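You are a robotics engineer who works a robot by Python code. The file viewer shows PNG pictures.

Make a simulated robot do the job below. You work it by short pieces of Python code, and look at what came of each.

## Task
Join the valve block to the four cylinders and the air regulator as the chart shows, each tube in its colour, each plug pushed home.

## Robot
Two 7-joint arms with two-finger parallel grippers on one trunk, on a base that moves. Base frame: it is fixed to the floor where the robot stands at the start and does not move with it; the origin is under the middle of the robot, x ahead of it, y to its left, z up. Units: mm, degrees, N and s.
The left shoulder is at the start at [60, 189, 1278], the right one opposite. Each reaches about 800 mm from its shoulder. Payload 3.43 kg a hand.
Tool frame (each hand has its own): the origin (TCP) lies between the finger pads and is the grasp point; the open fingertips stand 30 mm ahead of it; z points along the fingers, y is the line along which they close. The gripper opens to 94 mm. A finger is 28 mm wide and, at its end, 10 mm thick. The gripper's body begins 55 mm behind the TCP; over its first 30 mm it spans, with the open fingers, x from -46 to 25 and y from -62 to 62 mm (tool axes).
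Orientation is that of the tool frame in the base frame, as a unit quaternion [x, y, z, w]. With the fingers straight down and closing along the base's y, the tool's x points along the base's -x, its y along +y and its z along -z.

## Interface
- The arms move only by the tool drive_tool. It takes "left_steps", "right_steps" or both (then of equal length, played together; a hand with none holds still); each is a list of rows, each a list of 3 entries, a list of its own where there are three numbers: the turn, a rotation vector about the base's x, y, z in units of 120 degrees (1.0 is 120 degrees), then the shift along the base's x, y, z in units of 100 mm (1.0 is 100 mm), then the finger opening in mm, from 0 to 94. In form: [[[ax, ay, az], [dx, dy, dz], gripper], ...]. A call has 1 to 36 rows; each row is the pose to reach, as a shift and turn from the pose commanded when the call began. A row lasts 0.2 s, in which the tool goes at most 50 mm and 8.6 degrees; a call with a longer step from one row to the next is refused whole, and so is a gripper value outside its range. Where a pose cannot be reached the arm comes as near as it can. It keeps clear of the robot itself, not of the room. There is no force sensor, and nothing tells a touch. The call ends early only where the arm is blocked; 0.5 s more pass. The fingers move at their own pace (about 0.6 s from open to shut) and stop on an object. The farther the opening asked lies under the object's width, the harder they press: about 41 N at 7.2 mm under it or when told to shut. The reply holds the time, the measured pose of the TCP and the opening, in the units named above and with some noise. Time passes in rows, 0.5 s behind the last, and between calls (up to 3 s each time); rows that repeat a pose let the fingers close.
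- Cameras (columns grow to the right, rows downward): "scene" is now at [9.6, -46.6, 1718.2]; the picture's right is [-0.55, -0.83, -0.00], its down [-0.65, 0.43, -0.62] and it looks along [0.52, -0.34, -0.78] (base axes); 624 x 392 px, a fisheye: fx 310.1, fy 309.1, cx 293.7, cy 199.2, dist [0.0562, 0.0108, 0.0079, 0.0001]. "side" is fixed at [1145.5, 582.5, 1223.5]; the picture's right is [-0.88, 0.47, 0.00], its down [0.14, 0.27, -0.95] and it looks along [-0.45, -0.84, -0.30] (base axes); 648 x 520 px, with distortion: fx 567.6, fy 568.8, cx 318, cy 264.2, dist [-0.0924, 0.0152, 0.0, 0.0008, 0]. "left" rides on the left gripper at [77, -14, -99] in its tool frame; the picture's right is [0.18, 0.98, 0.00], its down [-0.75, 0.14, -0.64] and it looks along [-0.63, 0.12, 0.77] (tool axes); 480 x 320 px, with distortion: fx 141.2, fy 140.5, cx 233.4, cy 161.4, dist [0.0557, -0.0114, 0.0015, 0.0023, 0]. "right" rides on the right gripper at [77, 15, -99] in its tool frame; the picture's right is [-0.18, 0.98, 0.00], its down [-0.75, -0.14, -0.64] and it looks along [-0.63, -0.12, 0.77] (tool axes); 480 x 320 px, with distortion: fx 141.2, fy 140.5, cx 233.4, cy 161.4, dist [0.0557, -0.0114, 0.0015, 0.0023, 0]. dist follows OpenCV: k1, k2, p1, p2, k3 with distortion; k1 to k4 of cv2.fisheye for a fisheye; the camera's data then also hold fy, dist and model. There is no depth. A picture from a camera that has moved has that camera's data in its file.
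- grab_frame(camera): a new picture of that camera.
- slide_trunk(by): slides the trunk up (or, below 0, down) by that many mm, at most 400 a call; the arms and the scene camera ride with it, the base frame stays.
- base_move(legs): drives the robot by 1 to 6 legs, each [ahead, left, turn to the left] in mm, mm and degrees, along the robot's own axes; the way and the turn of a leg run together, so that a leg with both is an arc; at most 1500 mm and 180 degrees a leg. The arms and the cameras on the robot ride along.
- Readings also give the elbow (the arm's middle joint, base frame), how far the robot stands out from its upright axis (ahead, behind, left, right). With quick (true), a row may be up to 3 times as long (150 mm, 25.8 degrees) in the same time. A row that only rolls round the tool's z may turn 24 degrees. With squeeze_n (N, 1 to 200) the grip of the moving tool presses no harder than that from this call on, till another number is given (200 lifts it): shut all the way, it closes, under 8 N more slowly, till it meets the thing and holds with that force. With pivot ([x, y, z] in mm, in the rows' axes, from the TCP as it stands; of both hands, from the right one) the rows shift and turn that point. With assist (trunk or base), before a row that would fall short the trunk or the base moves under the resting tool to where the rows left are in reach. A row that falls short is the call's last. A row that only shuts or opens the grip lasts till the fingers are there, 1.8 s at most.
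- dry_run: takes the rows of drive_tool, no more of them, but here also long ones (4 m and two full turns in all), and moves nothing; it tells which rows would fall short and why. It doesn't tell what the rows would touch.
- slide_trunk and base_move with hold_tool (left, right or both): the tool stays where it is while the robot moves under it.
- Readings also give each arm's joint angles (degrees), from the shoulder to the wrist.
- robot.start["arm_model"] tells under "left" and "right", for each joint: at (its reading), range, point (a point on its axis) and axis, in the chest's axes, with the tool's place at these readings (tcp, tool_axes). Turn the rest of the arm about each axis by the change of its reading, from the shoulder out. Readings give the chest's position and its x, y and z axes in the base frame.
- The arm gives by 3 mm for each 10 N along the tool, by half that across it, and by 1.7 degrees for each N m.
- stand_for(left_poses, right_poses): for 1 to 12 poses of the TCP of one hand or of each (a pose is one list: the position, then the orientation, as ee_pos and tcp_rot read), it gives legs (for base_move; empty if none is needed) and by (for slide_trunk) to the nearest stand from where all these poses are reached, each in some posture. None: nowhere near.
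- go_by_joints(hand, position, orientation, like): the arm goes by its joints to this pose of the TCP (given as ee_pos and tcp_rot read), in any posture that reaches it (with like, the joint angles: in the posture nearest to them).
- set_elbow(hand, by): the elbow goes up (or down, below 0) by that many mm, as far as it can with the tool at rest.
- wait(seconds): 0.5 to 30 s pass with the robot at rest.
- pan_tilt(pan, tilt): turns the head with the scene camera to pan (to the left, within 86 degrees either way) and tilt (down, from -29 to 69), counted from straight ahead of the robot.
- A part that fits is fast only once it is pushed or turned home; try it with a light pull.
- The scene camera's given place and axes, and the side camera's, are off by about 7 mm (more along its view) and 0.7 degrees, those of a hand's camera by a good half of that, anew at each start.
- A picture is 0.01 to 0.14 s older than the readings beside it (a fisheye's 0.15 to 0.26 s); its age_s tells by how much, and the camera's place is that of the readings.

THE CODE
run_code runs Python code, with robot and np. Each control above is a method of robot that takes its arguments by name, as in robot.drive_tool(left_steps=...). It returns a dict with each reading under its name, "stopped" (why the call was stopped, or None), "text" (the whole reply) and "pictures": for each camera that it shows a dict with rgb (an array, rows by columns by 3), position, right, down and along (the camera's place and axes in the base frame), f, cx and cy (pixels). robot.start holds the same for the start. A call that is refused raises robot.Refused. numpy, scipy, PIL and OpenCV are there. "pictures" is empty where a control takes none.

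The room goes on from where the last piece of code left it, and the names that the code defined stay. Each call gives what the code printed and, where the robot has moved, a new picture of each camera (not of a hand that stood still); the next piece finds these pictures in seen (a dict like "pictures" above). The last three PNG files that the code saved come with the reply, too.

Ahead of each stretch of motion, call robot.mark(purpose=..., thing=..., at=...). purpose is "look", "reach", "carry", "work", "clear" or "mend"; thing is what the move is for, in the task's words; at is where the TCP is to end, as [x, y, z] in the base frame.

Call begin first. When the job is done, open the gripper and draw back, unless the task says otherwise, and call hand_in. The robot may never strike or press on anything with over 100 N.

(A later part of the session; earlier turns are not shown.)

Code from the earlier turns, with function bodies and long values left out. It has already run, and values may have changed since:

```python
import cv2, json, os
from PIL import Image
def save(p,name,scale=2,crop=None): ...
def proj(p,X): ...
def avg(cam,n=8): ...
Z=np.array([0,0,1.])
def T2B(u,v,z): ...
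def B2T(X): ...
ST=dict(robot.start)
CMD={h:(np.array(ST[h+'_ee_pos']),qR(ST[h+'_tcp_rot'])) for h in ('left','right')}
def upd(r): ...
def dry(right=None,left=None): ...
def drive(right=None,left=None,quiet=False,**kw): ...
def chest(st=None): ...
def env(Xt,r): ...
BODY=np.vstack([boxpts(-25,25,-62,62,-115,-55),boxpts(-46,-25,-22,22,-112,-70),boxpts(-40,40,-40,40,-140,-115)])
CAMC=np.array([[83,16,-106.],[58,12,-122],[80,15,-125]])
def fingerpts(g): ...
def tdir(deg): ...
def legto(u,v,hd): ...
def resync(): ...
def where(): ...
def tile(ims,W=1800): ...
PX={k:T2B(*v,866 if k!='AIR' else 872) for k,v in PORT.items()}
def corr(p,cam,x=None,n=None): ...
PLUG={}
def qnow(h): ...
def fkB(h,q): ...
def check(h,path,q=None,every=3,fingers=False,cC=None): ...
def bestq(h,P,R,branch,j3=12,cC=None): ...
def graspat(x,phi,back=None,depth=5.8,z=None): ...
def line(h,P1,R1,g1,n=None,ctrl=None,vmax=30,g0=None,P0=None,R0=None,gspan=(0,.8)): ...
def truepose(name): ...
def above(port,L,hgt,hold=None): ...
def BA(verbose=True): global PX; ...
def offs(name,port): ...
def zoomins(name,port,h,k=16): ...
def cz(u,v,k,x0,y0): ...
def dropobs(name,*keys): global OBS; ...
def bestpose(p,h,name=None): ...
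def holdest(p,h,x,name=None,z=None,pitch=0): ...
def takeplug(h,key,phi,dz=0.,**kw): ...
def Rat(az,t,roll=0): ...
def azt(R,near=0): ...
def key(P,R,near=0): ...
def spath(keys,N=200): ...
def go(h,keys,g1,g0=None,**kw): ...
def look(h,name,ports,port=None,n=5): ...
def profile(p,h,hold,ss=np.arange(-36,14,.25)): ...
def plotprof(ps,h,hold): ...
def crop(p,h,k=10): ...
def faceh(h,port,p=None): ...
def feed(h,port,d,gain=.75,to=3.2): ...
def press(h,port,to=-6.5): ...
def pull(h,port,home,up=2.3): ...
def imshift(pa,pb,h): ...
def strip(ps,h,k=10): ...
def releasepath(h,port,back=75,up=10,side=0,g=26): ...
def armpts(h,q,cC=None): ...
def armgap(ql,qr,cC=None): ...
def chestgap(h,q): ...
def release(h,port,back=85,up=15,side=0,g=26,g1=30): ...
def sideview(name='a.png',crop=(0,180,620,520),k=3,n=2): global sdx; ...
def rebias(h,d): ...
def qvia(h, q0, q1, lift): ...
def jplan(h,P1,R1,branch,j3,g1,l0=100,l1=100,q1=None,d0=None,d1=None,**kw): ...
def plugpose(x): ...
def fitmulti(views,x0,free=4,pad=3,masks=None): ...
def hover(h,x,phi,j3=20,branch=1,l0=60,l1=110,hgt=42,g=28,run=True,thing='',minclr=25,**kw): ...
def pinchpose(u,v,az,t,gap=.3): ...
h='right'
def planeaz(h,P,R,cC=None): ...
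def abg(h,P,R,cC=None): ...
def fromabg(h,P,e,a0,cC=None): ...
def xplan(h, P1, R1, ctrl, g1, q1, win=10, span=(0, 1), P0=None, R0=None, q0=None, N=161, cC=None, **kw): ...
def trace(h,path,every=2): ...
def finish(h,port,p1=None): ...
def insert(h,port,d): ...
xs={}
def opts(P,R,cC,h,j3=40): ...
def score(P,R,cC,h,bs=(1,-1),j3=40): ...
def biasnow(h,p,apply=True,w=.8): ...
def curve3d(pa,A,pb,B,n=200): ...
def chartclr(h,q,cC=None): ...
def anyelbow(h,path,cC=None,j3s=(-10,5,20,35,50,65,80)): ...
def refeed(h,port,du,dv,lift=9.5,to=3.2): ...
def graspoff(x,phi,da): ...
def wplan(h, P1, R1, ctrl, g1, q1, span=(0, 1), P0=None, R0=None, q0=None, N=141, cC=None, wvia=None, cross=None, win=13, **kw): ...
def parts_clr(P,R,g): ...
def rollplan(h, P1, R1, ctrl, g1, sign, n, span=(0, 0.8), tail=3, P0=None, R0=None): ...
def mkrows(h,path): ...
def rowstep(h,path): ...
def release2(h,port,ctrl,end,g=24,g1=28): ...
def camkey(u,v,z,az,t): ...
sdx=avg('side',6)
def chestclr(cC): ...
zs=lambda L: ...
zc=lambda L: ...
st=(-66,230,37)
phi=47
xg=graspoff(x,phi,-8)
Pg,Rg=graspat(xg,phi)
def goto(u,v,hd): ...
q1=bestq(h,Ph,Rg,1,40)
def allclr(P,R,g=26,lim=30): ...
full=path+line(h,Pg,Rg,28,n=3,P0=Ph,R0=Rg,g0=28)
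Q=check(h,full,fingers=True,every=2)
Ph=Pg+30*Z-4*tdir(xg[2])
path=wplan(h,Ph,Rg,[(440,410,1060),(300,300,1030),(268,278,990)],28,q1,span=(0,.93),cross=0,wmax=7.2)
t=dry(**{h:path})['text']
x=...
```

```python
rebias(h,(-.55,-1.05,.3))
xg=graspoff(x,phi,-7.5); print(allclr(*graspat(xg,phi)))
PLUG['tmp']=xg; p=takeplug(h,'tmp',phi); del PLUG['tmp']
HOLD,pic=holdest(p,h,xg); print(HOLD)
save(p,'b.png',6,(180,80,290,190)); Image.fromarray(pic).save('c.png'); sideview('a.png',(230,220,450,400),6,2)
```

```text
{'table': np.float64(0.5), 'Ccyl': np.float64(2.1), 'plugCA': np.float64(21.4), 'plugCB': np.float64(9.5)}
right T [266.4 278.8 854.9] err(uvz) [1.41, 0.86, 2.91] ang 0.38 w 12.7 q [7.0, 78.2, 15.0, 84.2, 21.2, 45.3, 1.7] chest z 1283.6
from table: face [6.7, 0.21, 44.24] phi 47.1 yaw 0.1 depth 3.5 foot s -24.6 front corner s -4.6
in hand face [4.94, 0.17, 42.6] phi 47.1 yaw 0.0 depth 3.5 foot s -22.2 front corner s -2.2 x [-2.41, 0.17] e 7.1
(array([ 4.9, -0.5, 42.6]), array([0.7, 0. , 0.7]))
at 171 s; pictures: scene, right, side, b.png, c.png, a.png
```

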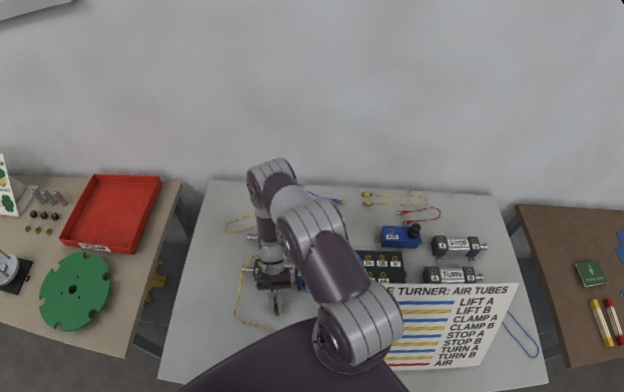

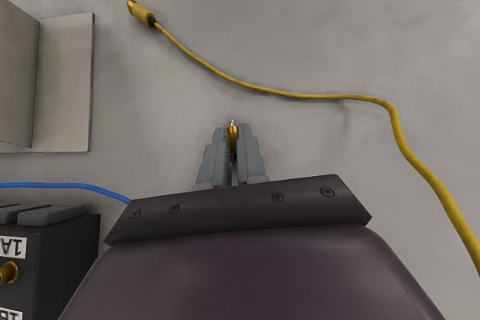

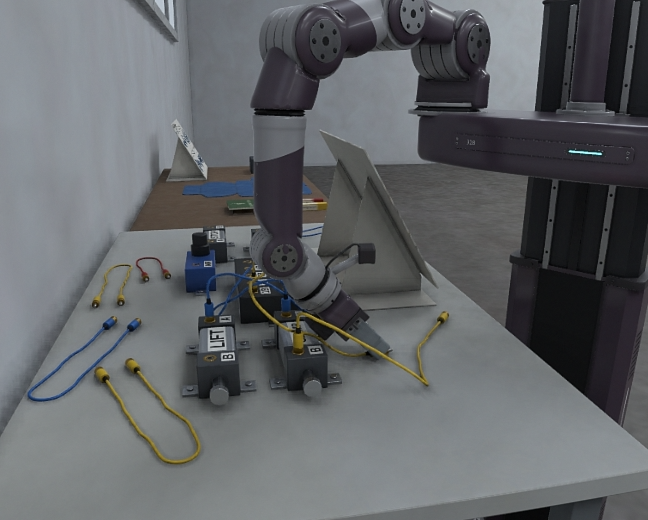

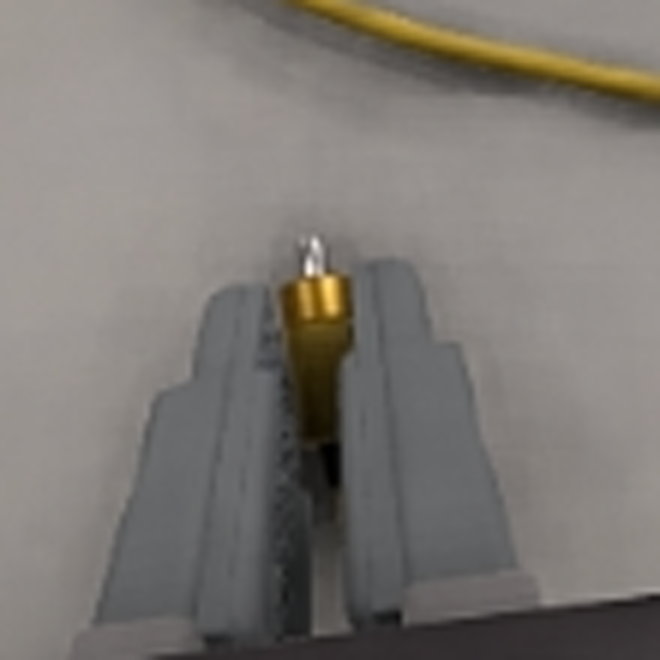

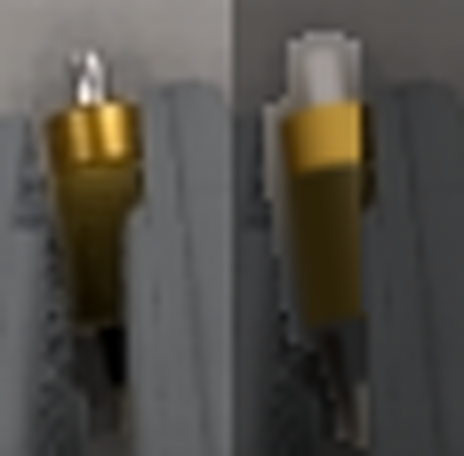

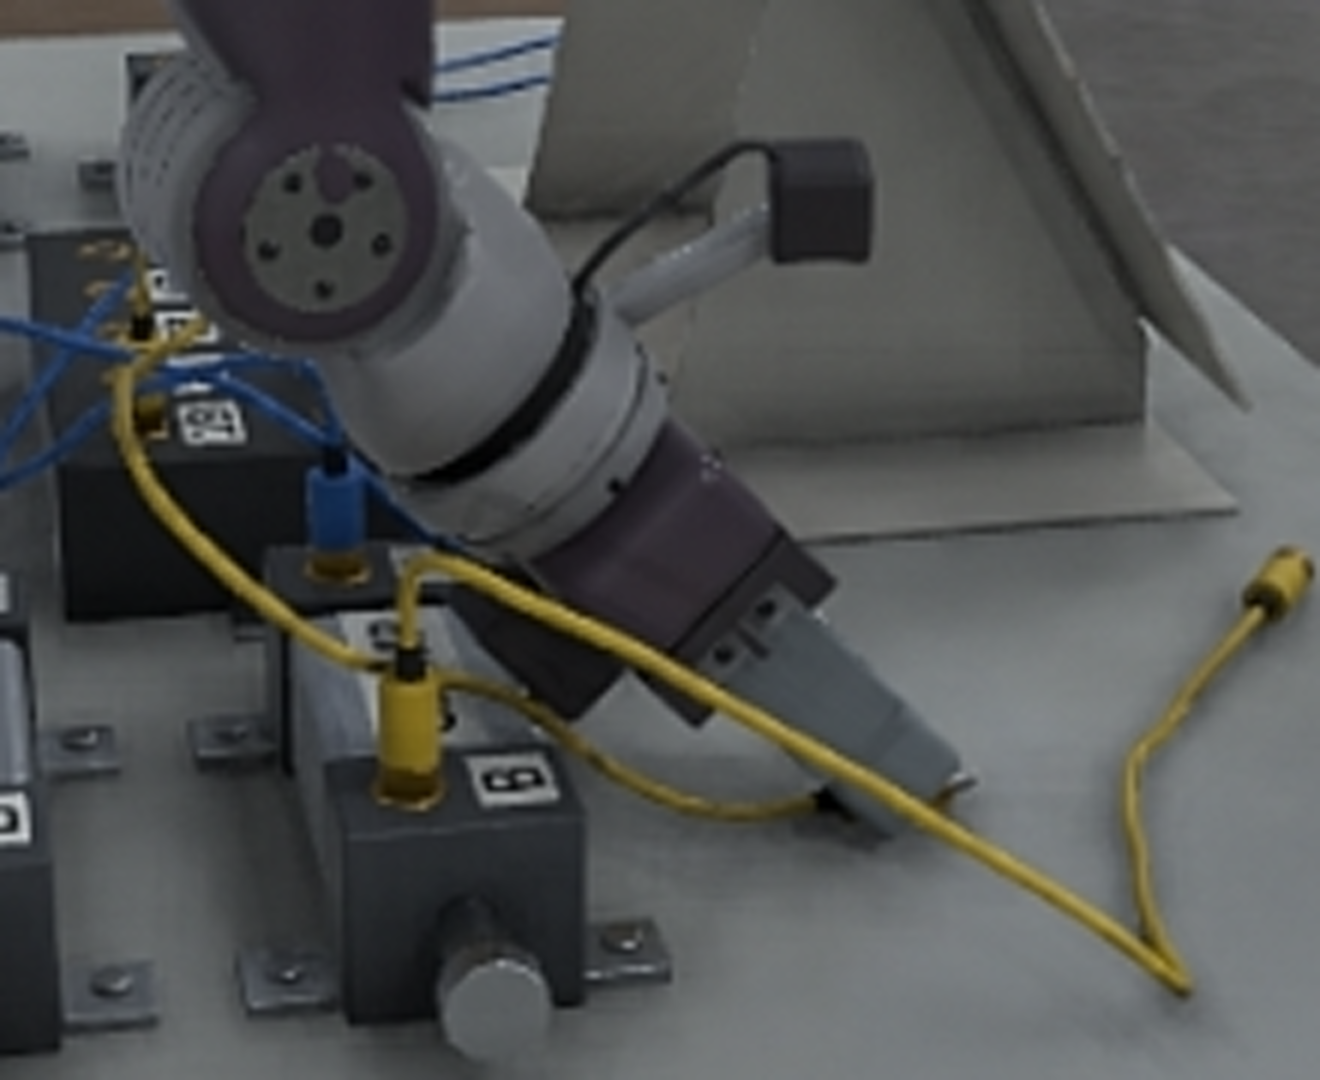

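```python
biasnow(h,p,False); print(ST['right_joint angles'],ST['chest position'])
Pf,Rf=fkB(h,qnow(h)); print((B2T(Pf)-B2T(CMD[h][0])).round(2))
r=robot.grab_frame(camera='right'); print({k:r[k] for k in r if k in ('right_ee_pos','right_gripper_width')},B2T(r['right_ee_pos'])-B2T(CMD[h][0]) if 'right_ee_pos' in r else '')
sdx=avg('side',8); cs=corr(sdx,'side'); P,R=CMD[h]; k=20; x0,y0=360,335
im=cv2.resize(sdx['rgb'][y0:y0+32,x0:x0+42],None,fx=k,fy=k,interpolation=cv2.INTER_CUBIC); im=np.clip(im*1.6,0,255).astype(np.uint8)
for X in ([13.7,-16.3,30],[-13.7,-16.3,30],[13.7,-16.3,0],[-13.7,-16.3,0],HOLD[0]+9*HOLD[1],HOLD[0]-36*HOLD[1]):
    t=(proj(cs,P+R@np.array(X))[0]-[x0,y0]+.5)*k-.5; cv2.drawMarker(im,(int(t[0]),int(t[1])),(255,0,0),cv2.MARKER_CROSS,10,1)
Image.fromarray(im).save('a.png')
```

```text
bias cam [2.23, -0.11, 2.05] meas [1.41, 0.86, 2.91] ang 0.27 0.38
[7.0, 78.2, 15.0, 84.2, 21.2, 45.3, 1.7] [382.7, -24.4, 1283.6]
[-0.   0.   2.6]
{}
at 171 s; pictures: a.png
```

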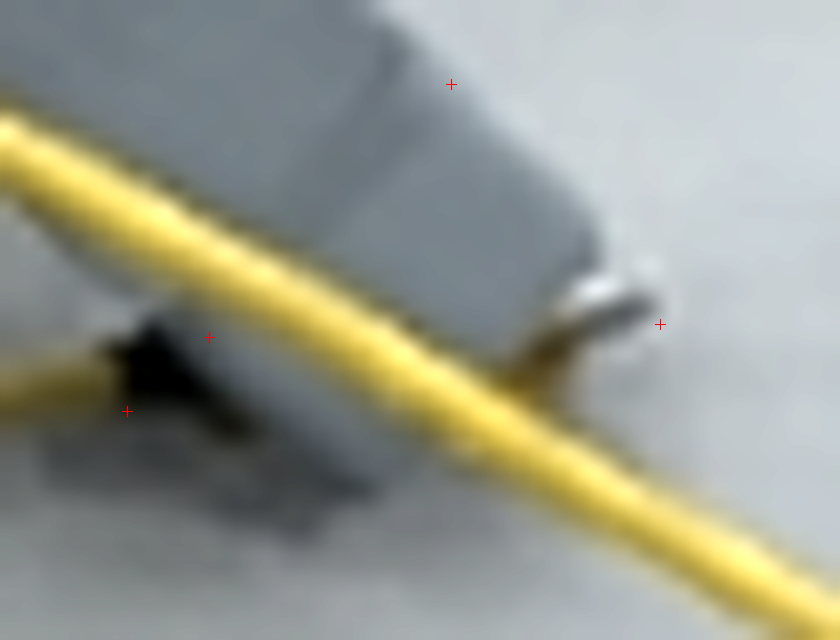

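```python
HOLD=(np.array([HOLD[0][0],-0.1,HOLD[0][2]]),HOLD[1])
port='LB'; P2,R2=above(port,130,20); q1=bestq(h,P2,R2,-1,32); print(q1.round(0),B2T(P2))
for cr in (None,10):
    path=wplan(h,P2,R2,[(262,280,960),(290,290,1040),(420,345,1050),(486,356,1010)],0,q1,span=(.1,.92),cross=cr,wmax=7.3)
    Q=check(h,path,fingers=True,every=2); print(dry(**{h:path})['text'],min(chestgap(h,q) for q in Q),rowstep(h,path)); trace(h,path,2)
```

```text
[-13.  68.  32.  51. 122. -58. -35.] [484.6 355.1 922.3]
0 [265. 278. 866.] [ 7 76 15 86 21 46  1] e 0.000 clr 15 table
2 [273. 283. 931.] [ 8 61 17 99 26 41  0] e 0.000 clr 61 plugCB
4 [290. 290. 969.] [  9  48  20 109  37  30  -4] e 0.000 clr 87 Ccyl
6 [313. 299. 993.] [  7  38  23 115  47  18  -8] e 0.000 clr 80 plugCB
8 [ 340.  310. 1010.] [  2  31  26 116  55   6  -7] e 0.000 clr 78 plugCB
10 [ 371.  321. 1018.] [ -4  38  14 122  62  -9  -5] e 0.000 clr 81 plugCB
12 [ 404.  332. 1018.] [ -9  46   5 121  79 -23 -14] e 0.000 clr 80 plugCB
14 [ 436.  342. 1008.] [-13  56   1 112  96 -36 -21] e 0.000 clr 85 plugCB
16 [465. 351. 986.] [-14  68  -3  97 110 -48 -26] e 0.000 clr 85 Lcyl
18 [484. 355. 937.] [-13  82  -6  80 119 -55 -29] e 0.000 clr 36 Lcyl
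19 [485. 355. 922.] [-13  85  -6  78 118 -55 -29] e 0.000 clr 22 Lcyl
rows 20 min clr 15 table at 0 max e 0.000 max dq [3. 8. 9. 9. 9. 8. 4.] steps 33.8 7.0
every row is in reach 141.12255745720364 7.575228212532923
0 [233. 274. 839.] [-172.   43.   -0.] | 2 [243. 282. 900.] [-177.   38.   -1.] | 4 [267. 294. 933.] [-185.   27.   -4.] | 6 [299. 305. 954.] [-190.   14.   -5.] | 8 [336. 315. 967.] [-193.    1.   -6.] | 10 [376. 323. 975.] [-195.  -13.   -4.] | 12 [417. 328. 977.] [-200.  -25.   -2.] | 14 [454. 332. 971.] [-209.  -36.    1.] | 16 [484. 333. 952.] [-220.  -44.    1.] | 18 [502. 334. 904.] [-230.  -47.    0.] | 19 [502. 334. 890.] [-230.  -47.    0.] | 
0 [265. 278. 867.] [ 7 76 15 86 21 46  1] e 0.000 clr 15 table
2 [270. 282. 920.] [ 5 64 16 97 19 41  0] e 0.000 clr 53 plugCB
4 [279. 285. 947.] [  1  54  18 105  15  32  -2] e 0.000 clr 79 Ccyl
6 [291. 290. 969.] [ -1  45  20 112  11  20  -5] e 0.000 clr 81 Ccyl
8 [307. 297. 988.] [ -2  37  23 119  12   5 -10] e 0.000 clr 80 plugCB
10 [ 327.  305. 1003.] [ -3  26  34 119  11  -9 -13] e 0.000 clr 78 plugCB
12 [ 361.  317. 1016.] [ -4  25  36 120  17 -25 -19] e 0.000 clr 79 plugCB
14 [ 393.  329. 1019.] [ -9  30  36 116  33 -38 -24] e 0.000 clr 79 plugCB
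16 [ 419.  337. 1015.] [-14  37  34 110  51 -47 -27] e 0.000 clr 86 plugCB
18 [ 438.  343. 1007.] [-17  45  31 102  68 -52 -29] e 0.000 clr 94 plugCB
20 [452. 347. 998.] [-18  53  27  93  82 -55 -30] e 0.000 clr 83 plugCB
22 [463. 350. 987.] [-18  59  23  85  95 -57 -30] e 0.000 clr 84 plugCB
24 [472. 353. 975.] [-16  64  19  78 107 -57 -31] e 0.000 clr 75 Lcyl
26 [480. 354. 958.] [-14  68  15  72 118 -56 -31] e 0.000 clr 58 Lcyl
28 [485. 355. 922.] [-13  75  14  65 120 -56 -31] e 0.000 clr 22 Lcyl
rows 29 min clr 15 table at 0 max e 0.000 max dq [3. 7. 8. 6. 9. 8. 3.] steps 34.1 7.1
every row is in reach 111.19978603053613 8.14624078659052
0 [233. 274. 839.] [-172.   43.   -0.] | 2 [241. 275. 889.] [-167.   38.   -1.] | 4 [256. 277. 911.] [-157.   28.   -2.] | 6 [276. 282. 930.] [-148.   16.   -2.] | 8 [301. 293. 946.] [-143.    3.   -1.] | 10 [330. 305. 960.] [-138.  -10.    2.] | 12 [373. 321. 975.] [-139.  -23.    8.] | 14 [415. 330. 982.] [-147.  -33.   15.] | 16 [447. 334. 982.] [-160.  -42.   20.] | 18 [468. 334. 978.] [-175.  -50.   21.] | 20 [482. 333. 971.] [-190.  -55.   18.] | 22 [491. 332. 960.] [-203.  -56.   12.] | 24 [496. 332. 946.] [-215.  -53.    6.] | 26 [499. 333. 926.] [-227.  -48.    1.] | 28 [502. 334. 890.] [-230.  -47.    0.] |
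at 171 s; pictures: scene, side
```

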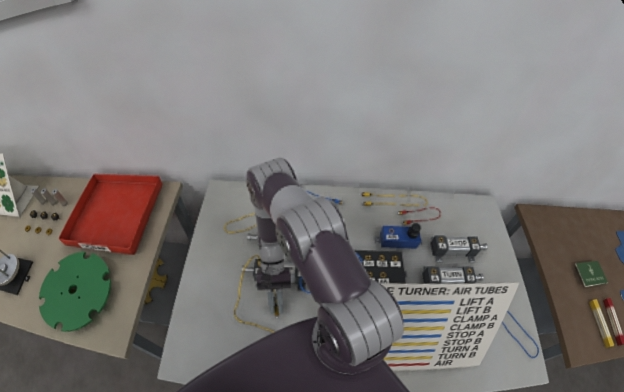

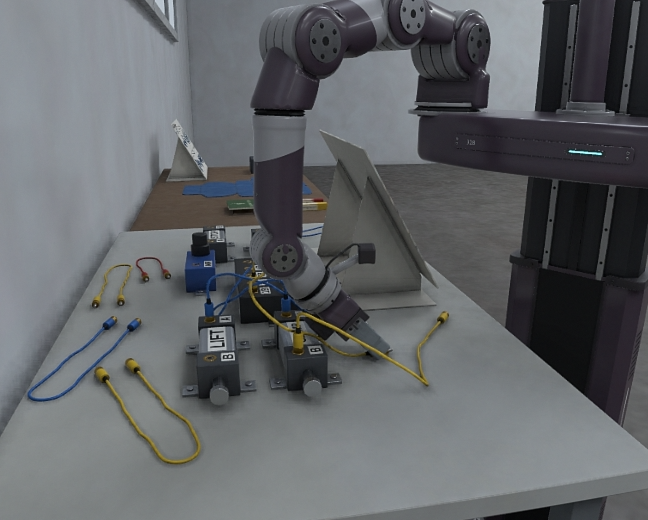

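```python
path=wplan(h,P2,R2,[(262,280,960),(290,290,1040),(420,345,1050),(486,356,1010)],0,q1,span=(.1,.92),wmax=7.3)
robot.mark(purpose='carry',thing='yellow plug to LIFT B',at=P2.tolist()); drive(**{h:path})
p,sdx,pics=look(h,'R13',['LB']); BA(False); d=offs('R13',port); biasnow(h,p,False)
save(p,'b.png',3); save(sdx,'a.png',5,(130,180,380,410)); Image.fromarray(tile([zoomins('R13',port,h,20)]+list(pics))).save('c.png')
```

```text
right T [483.7 356.6 922.4] err(uvz) [-0.96, 1.54, 0.11] ang 0.30 w 12.7 q [-13.0, 85.1, -7.5, 78.9, 118.5, -55.3, -28.6] chest z 1283.0
R13 LB [500.8 334.5] amp 51 rel 0.14; 
R13 pin-port (u,v) [-0.14, 0.37] face height 20.18 tilt [-0.05, -0.28] VN [0.5, 0.32, 0.13, -0.03, 0.04, 0.01]
bias cam [-0.82, 0.38, -0.39] meas [-0.96, 1.54, 0.11] ang 0.29 0.30
at 177 s; pictures: scene, right, side, b.png, a.png, c.png
```

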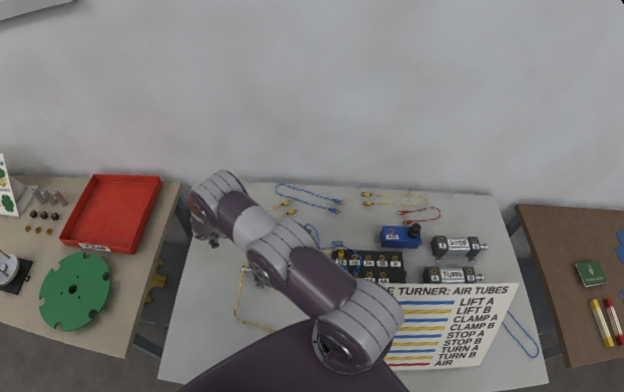

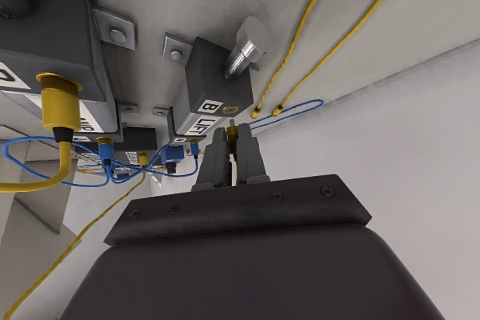

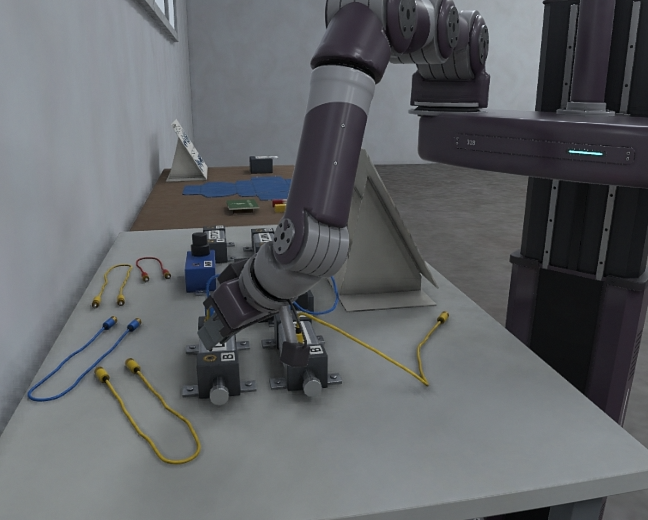

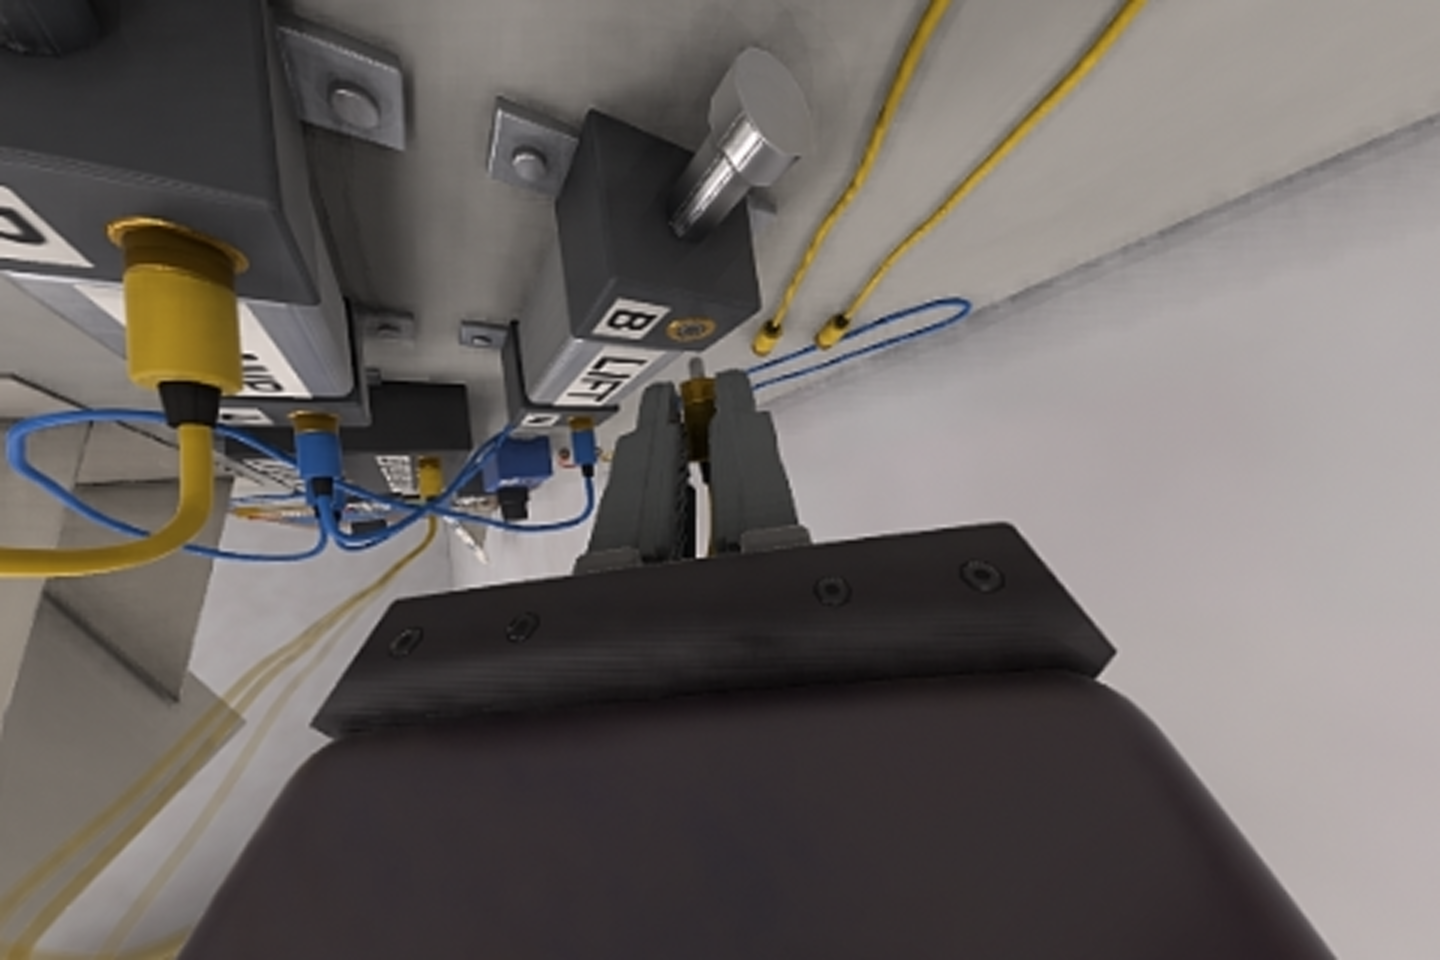

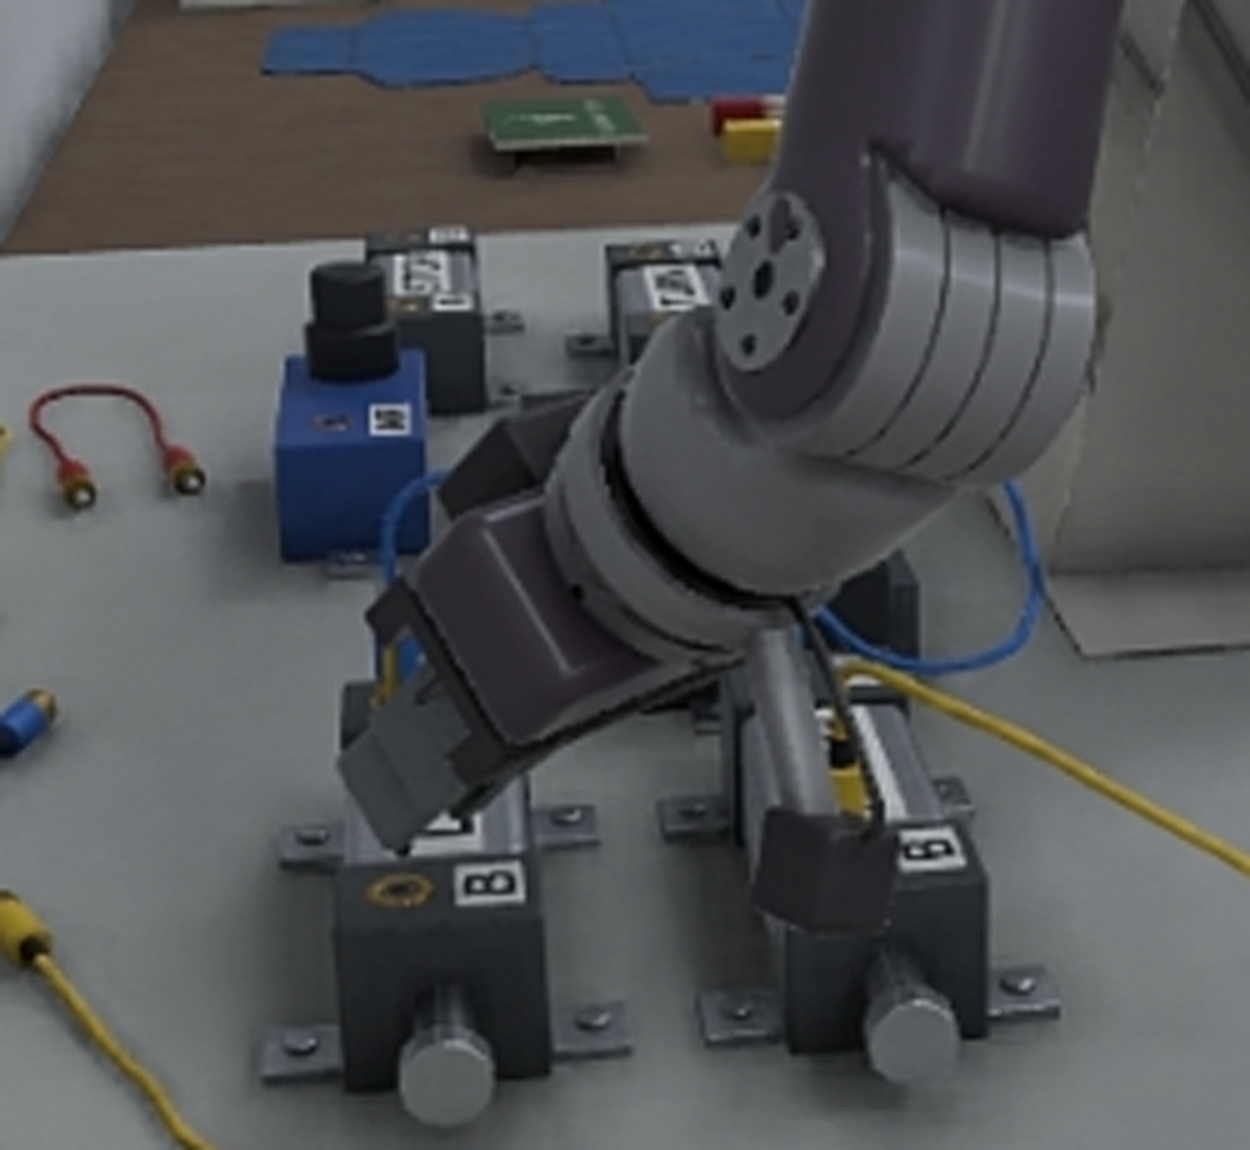

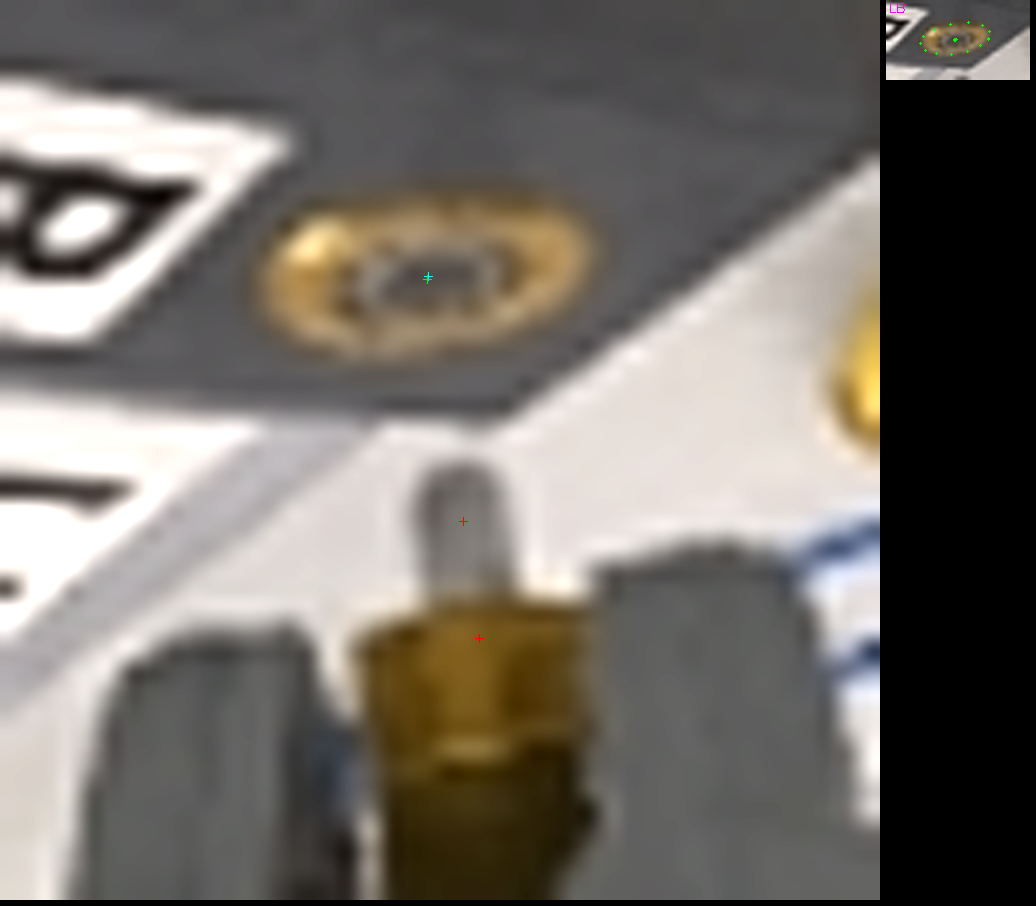

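```python
sdx=avg('side',8); cs=corr(sdx,'side'); P,R=truepose('R13'); k=30; c=proj(cs,PX[port])[0]; x0,y0=int(c[0]-12),int(c[1]-16)
im=cv2.resize(sdx['rgb'][y0:y0+24,x0:x0+24],None,fx=k,fy=k,interpolation=cv2.INTER_CUBIC); im=np.clip(im*1.8,0,255).astype(np.uint8)
for X,col in ((P+R@(HOLD[0]+7*HOLD[1]),(255,0,0)),(PX[port],(0,255,0))):
    t=(proj(cs,X)[0]-[x0,y0]+.5)*k-.5; cv2.drawMarker(im,(int(t[0]),int(t[1])),col,cv2.MARKER_CROSS,16,2)
Image.fromarray(im).save('a.png'); p2=avg(h,1); save(p2,'b.png',2)
```

```text
at 177 s; pictures: a.png, b.png
```

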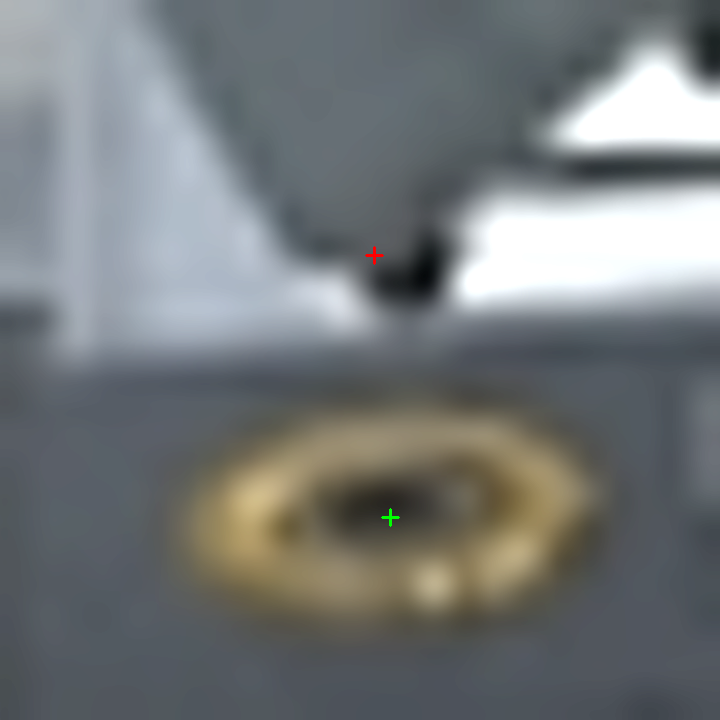

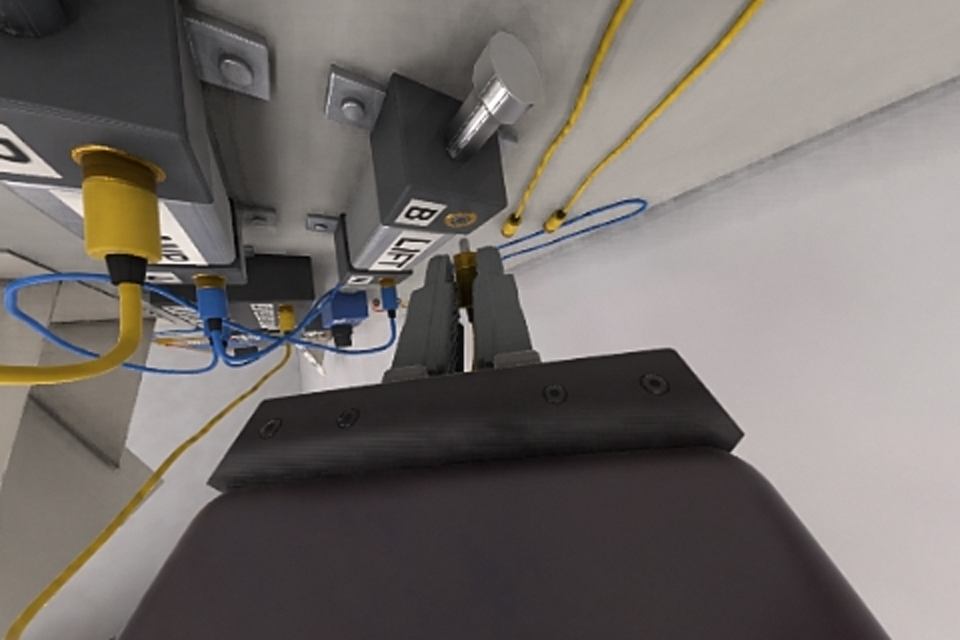

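```python
def deepen(dd):
    global HOLD
    at=HOLD[1]; HOLD=(HOLD[0]+dd*np.array([at[2],0,-at[0]]),at)
deepen(.7); d=offs('R13',port)
ok,ps=insert(h,port,d); Image.fromarray(strip(ps,h)).save('c.png'); print(ok)
```

```text
R13 pin-port (u,v) [-0.59, 0.91] face height 20.18 tilt [-0.05, -0.28] VN [0.5, 0.32, 0.13, -0.03, 0.04, 0.01]
right T [485.4 354.5 908.3] err(uvz) [0.23, 0.27, 2.84] ang 0.57 w 12.7 q [-12.8, 88.1, -7.4, 75.7, 118.4, -55.6, -28.7] chest z 1282.6
   face h 5.99 (cmd 3.20) lag 2.79 lateral [0.68, -1.07]
right T [485.1 353.3 902.2] err(uvz) [-0.03, -0.96, 6.44] ang 1.17 w 12.7 q [-13.0, 89.7, -7.5, 73.8, 118.5, -56.3, -28.9] chest z 1284.5
   face h 0.01 (cmd -6.50) lag 6.51 lateral [0.14, -0.68]
right T [485.7 354.6 903. ] err(uvz) [0.51, 0.36, -1.97] ang 0.55 w 12.7 q [-12.6, 88.1, -7.1, 75.7, 118.6, -54.8, -28.9] chest z 1280.9
   face h 0.19 (cmd 2.71) lag -2.52 lateral [1.34, 0.03]
   shift press->pull px [0.1599999964237213, 1.1299999952316284]
True
at 180 s; pictures: scene, right, side, c.png
```

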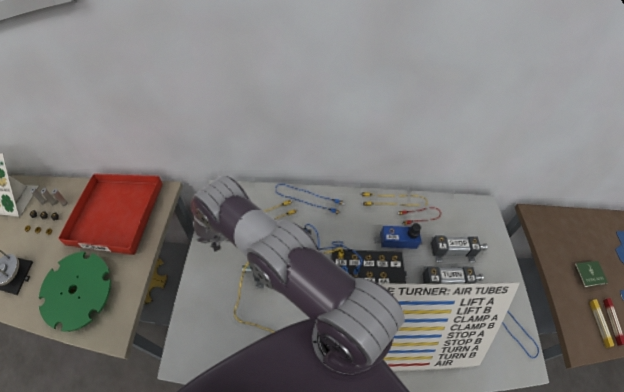

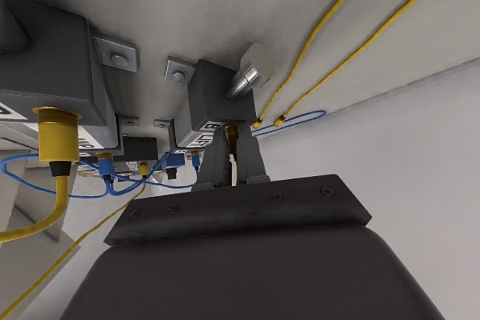

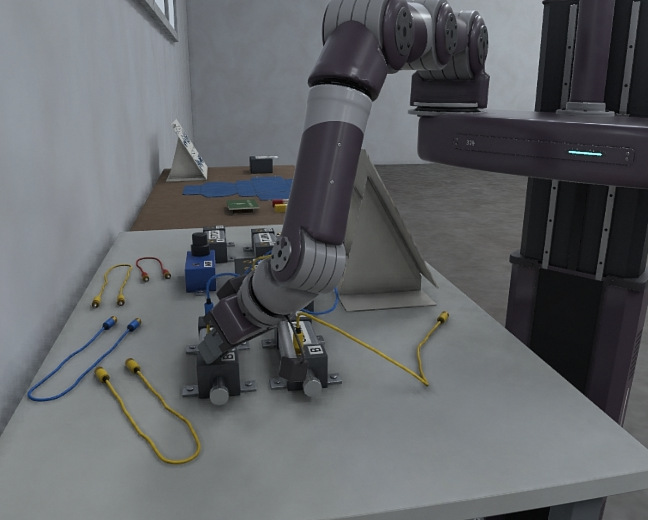

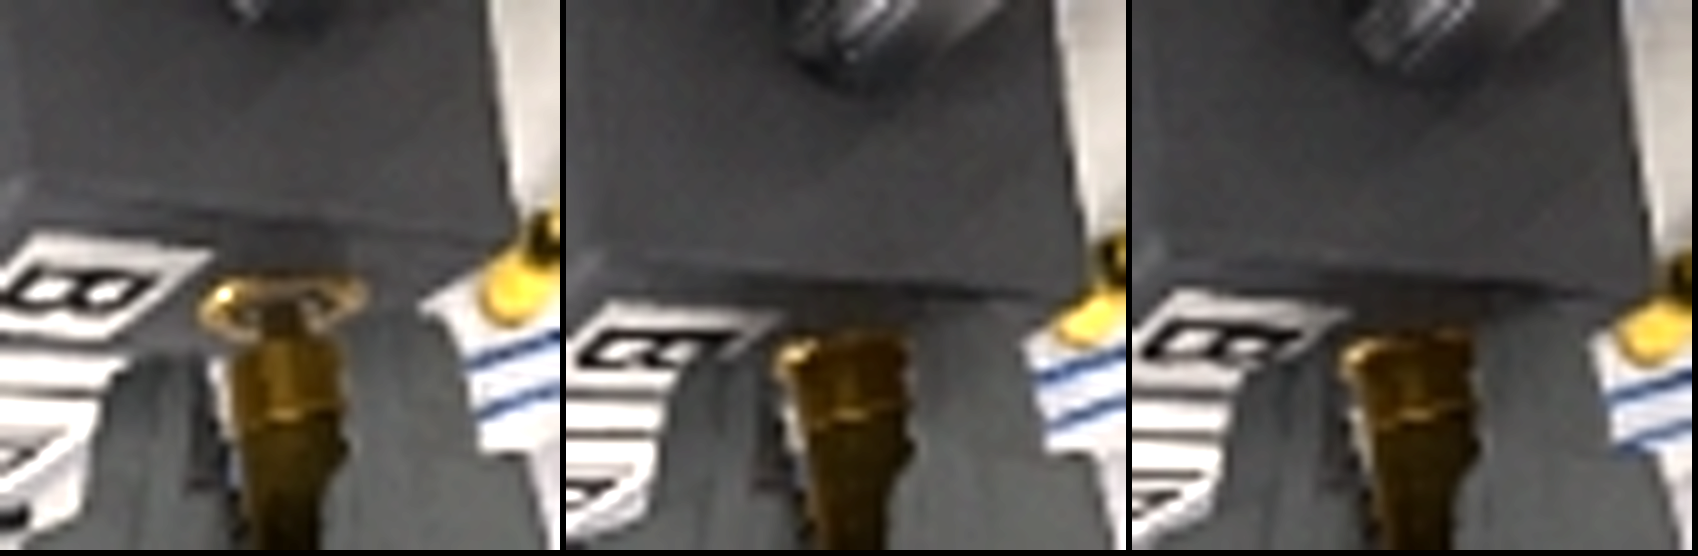

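```python
release2(h,port,[(30,3)],(60,15))
sideview('a.png',(130,150,400,410),4,2); p=avg(h,2); save(p,'b.png',2)
```

```text
right T [457.2 388.4 960.1] err(uvz) [0.31, 0.56, 1.68] ang 0.14 w 27.8 q [-18.0, 79.7, -7.3, 81.4, 123.9, -58.3, -30.0] chest z 1282.8
at 182 s; pictures: scene, right, side, a.png, b.png
```

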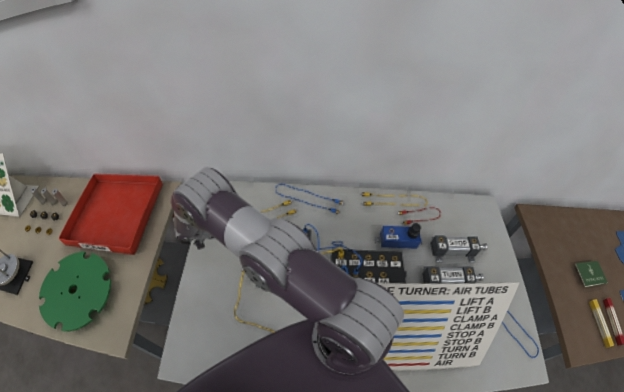

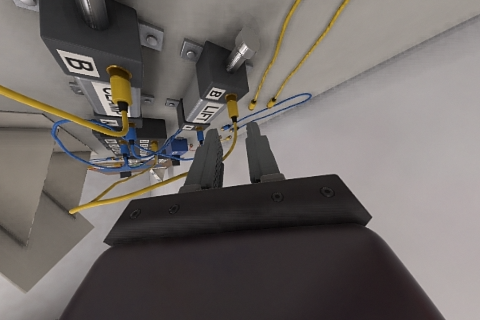

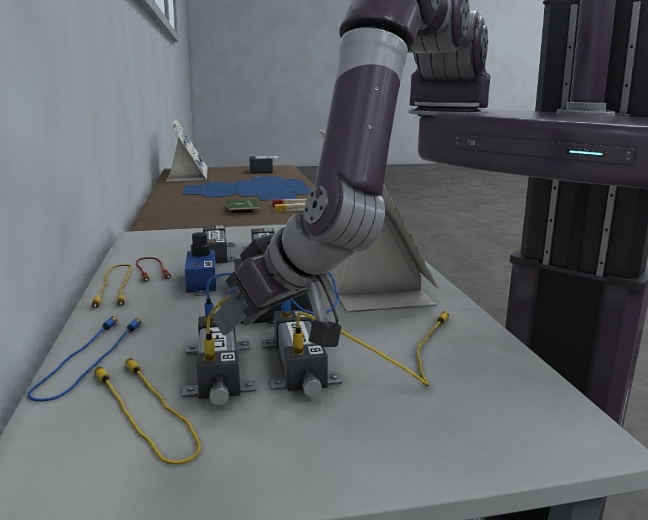

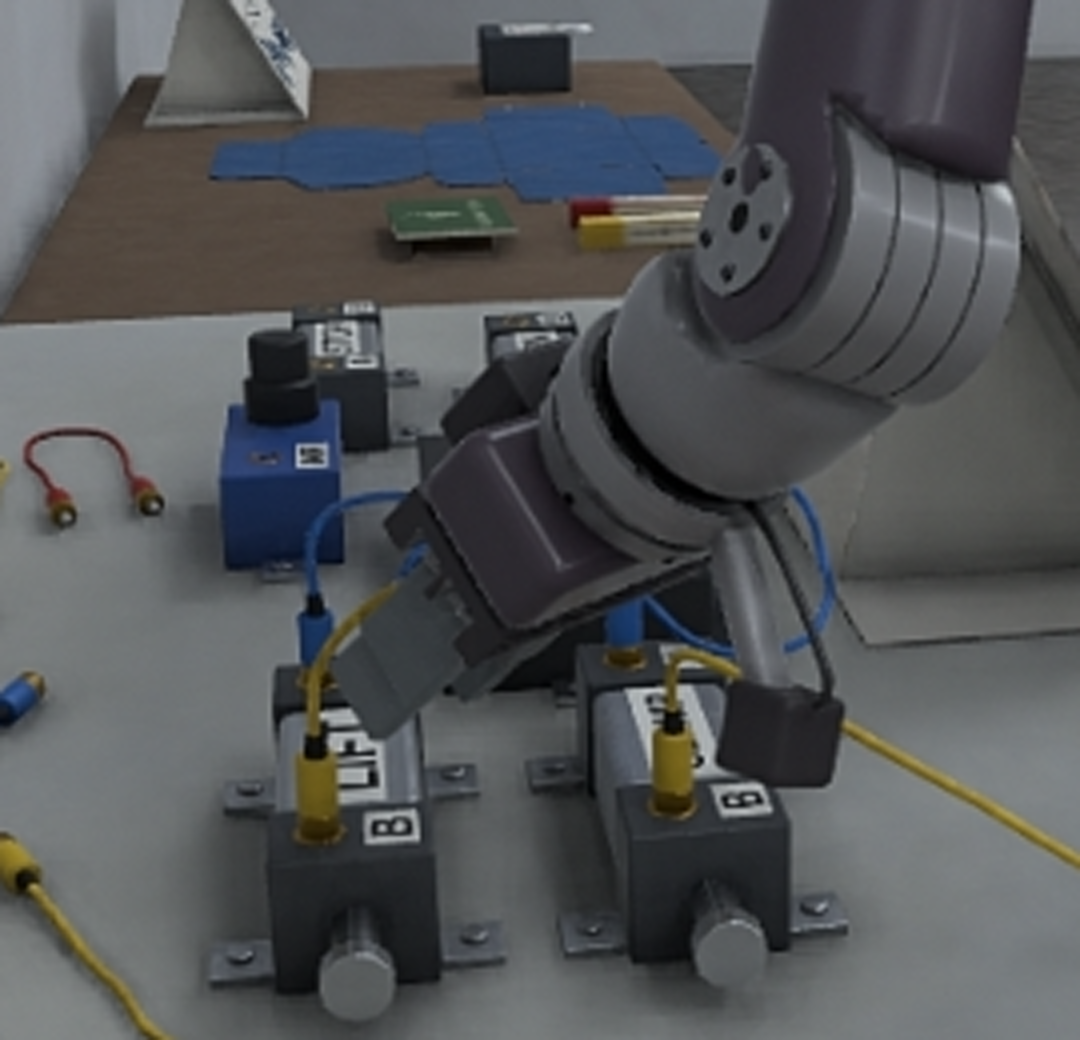

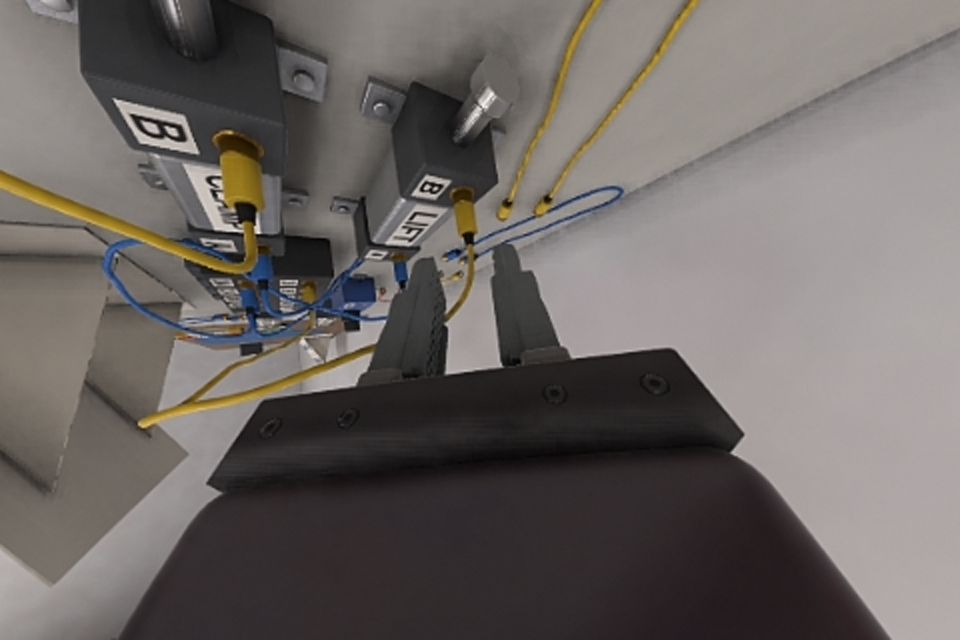

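```python
x=xs['Y4b']; phi=40; Pg,Rg=graspat(x,phi); Ph=Pg+40*Z-6*tdir(x[2]); q1=bestq(h,Ph,Rg,1,25); print(q1.round(0),B2T(Ph),allclr(Pg,Rg,lim=60))
path=wplan(h,Ph,Rg,[(410,445,1020),(240,440,1030),(130,260,990),(116,192,950)],28,q1,span=(0.05,.85),wmax=7.3)
full=path+line(h,Pg,Rg,28,n=3,P0=Ph,R0=Rg,g0=28)
Q=check(h,full,fingers=True,every=2); t=dry(**{h:full})['text']; print(t,min(chestgap(h,q) for q in Q),rowstep(h,path)); m=anyelbow(h,full)
def gapto(h,Q,pts):
    pts=np.array([T2B(*k) for k in pts]); out=[]
    for q in Q:
        X,r=armpts(h,q); out.append((np.linalg.norm(X[:,None]-pts[None],axis=2)-r[:,None]).min())
    return np.round(out).astype(int).tolist()
print(gapto(h,Q,[(330,260,1020),(380,300,1000),(350,200,990)]))
```

```text
[-21.  72.  24. 109.  12.  26.  -6.] [114.4 188.  890.5] {'chart': np.float64(52.0), 'table': np.float64(0.5)}
0 [449. 396. 967.] [-19  78  -7  83 124 -58 -30] e 0.000 clr 65 plugCB
2 [414. 412. 988.] [-25  71  -5  93 118 -53 -29] e 0.000 clr 70 plugCB
4 [377. 414. 999.] [-29  63  -2 105 109 -47 -27] e 0.000 clr 78 plugCB
6 [ 340.  408. 1005.] [-32  57   1 115  99 -40 -25] e 0.000 clr 86 plugCB
8 [ 302.  394. 1007.] [-33  50   4 123  88 -31 -22] e 0.000 clr 101 plugCB
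10 [ 264.  373. 1005.] [-33  45   7 130  76 -22 -20] e 0.000 clr 115 plugCB
12 [227. 346. 999.] [-31  41  12 133  63 -13 -17] e 0.000 clr 139 plugCB
14 [194. 315. 991.] [-28  40  16 133  55  -3 -19] e 0.000 clr 137 table
16 [167. 283. 979.] [-24  49   8 137  48   5 -22] e 0.000 clr 124 table
18 [145. 251. 964.] [-22  60   1 138  32  12 -15] e 0.000 clr 110 table
20 [128. 221. 945.] [-22  70   0 133  19  20 -10] e 0.000 clr 90 chart
22 [115. 191. 904.] [-21  81   1 125  13  23  -8] e 0.000 clr 54 table
24 [114. 187. 880.] [-21  86   1 120  14  23  -8] e 0.000 clr 30 table
26 [111. 183. 850.] [-21  91   1 115  14  23  -9] e 0.000 clr 0 table
rows 27 min clr 0 table at 26 max e 0.000 max dq [3. 7. 6. 6. 8. 5. 4.] steps 32.2 6.9
right hand would fall short: row 16, 17, 18, 19, 20, 21, 22, 23, 24, 25, 26, 27 (row 16: the arm would meet the robot's body; short by 4.0 mm and 1.0 degrees; another posture of the arm reaches the last pose; with assist the robot looks for a place from which the rows are in reach) -4.7705669389678 7.386308344183052
chart/wall clr by elbow {-10: 57, 5: 57, 20: 57, 35: 57, 50: 57, 65: 57, 80: 57}
[80, 89, 90, 87, 85, 84, 85, 87, 92, 98, 100, 98, 97, 96, 94, 93, 92, 91, 92, 95, 100, 98, 81, 78, 78, 77, 77]
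at 182 s; pictures: scene, side
```

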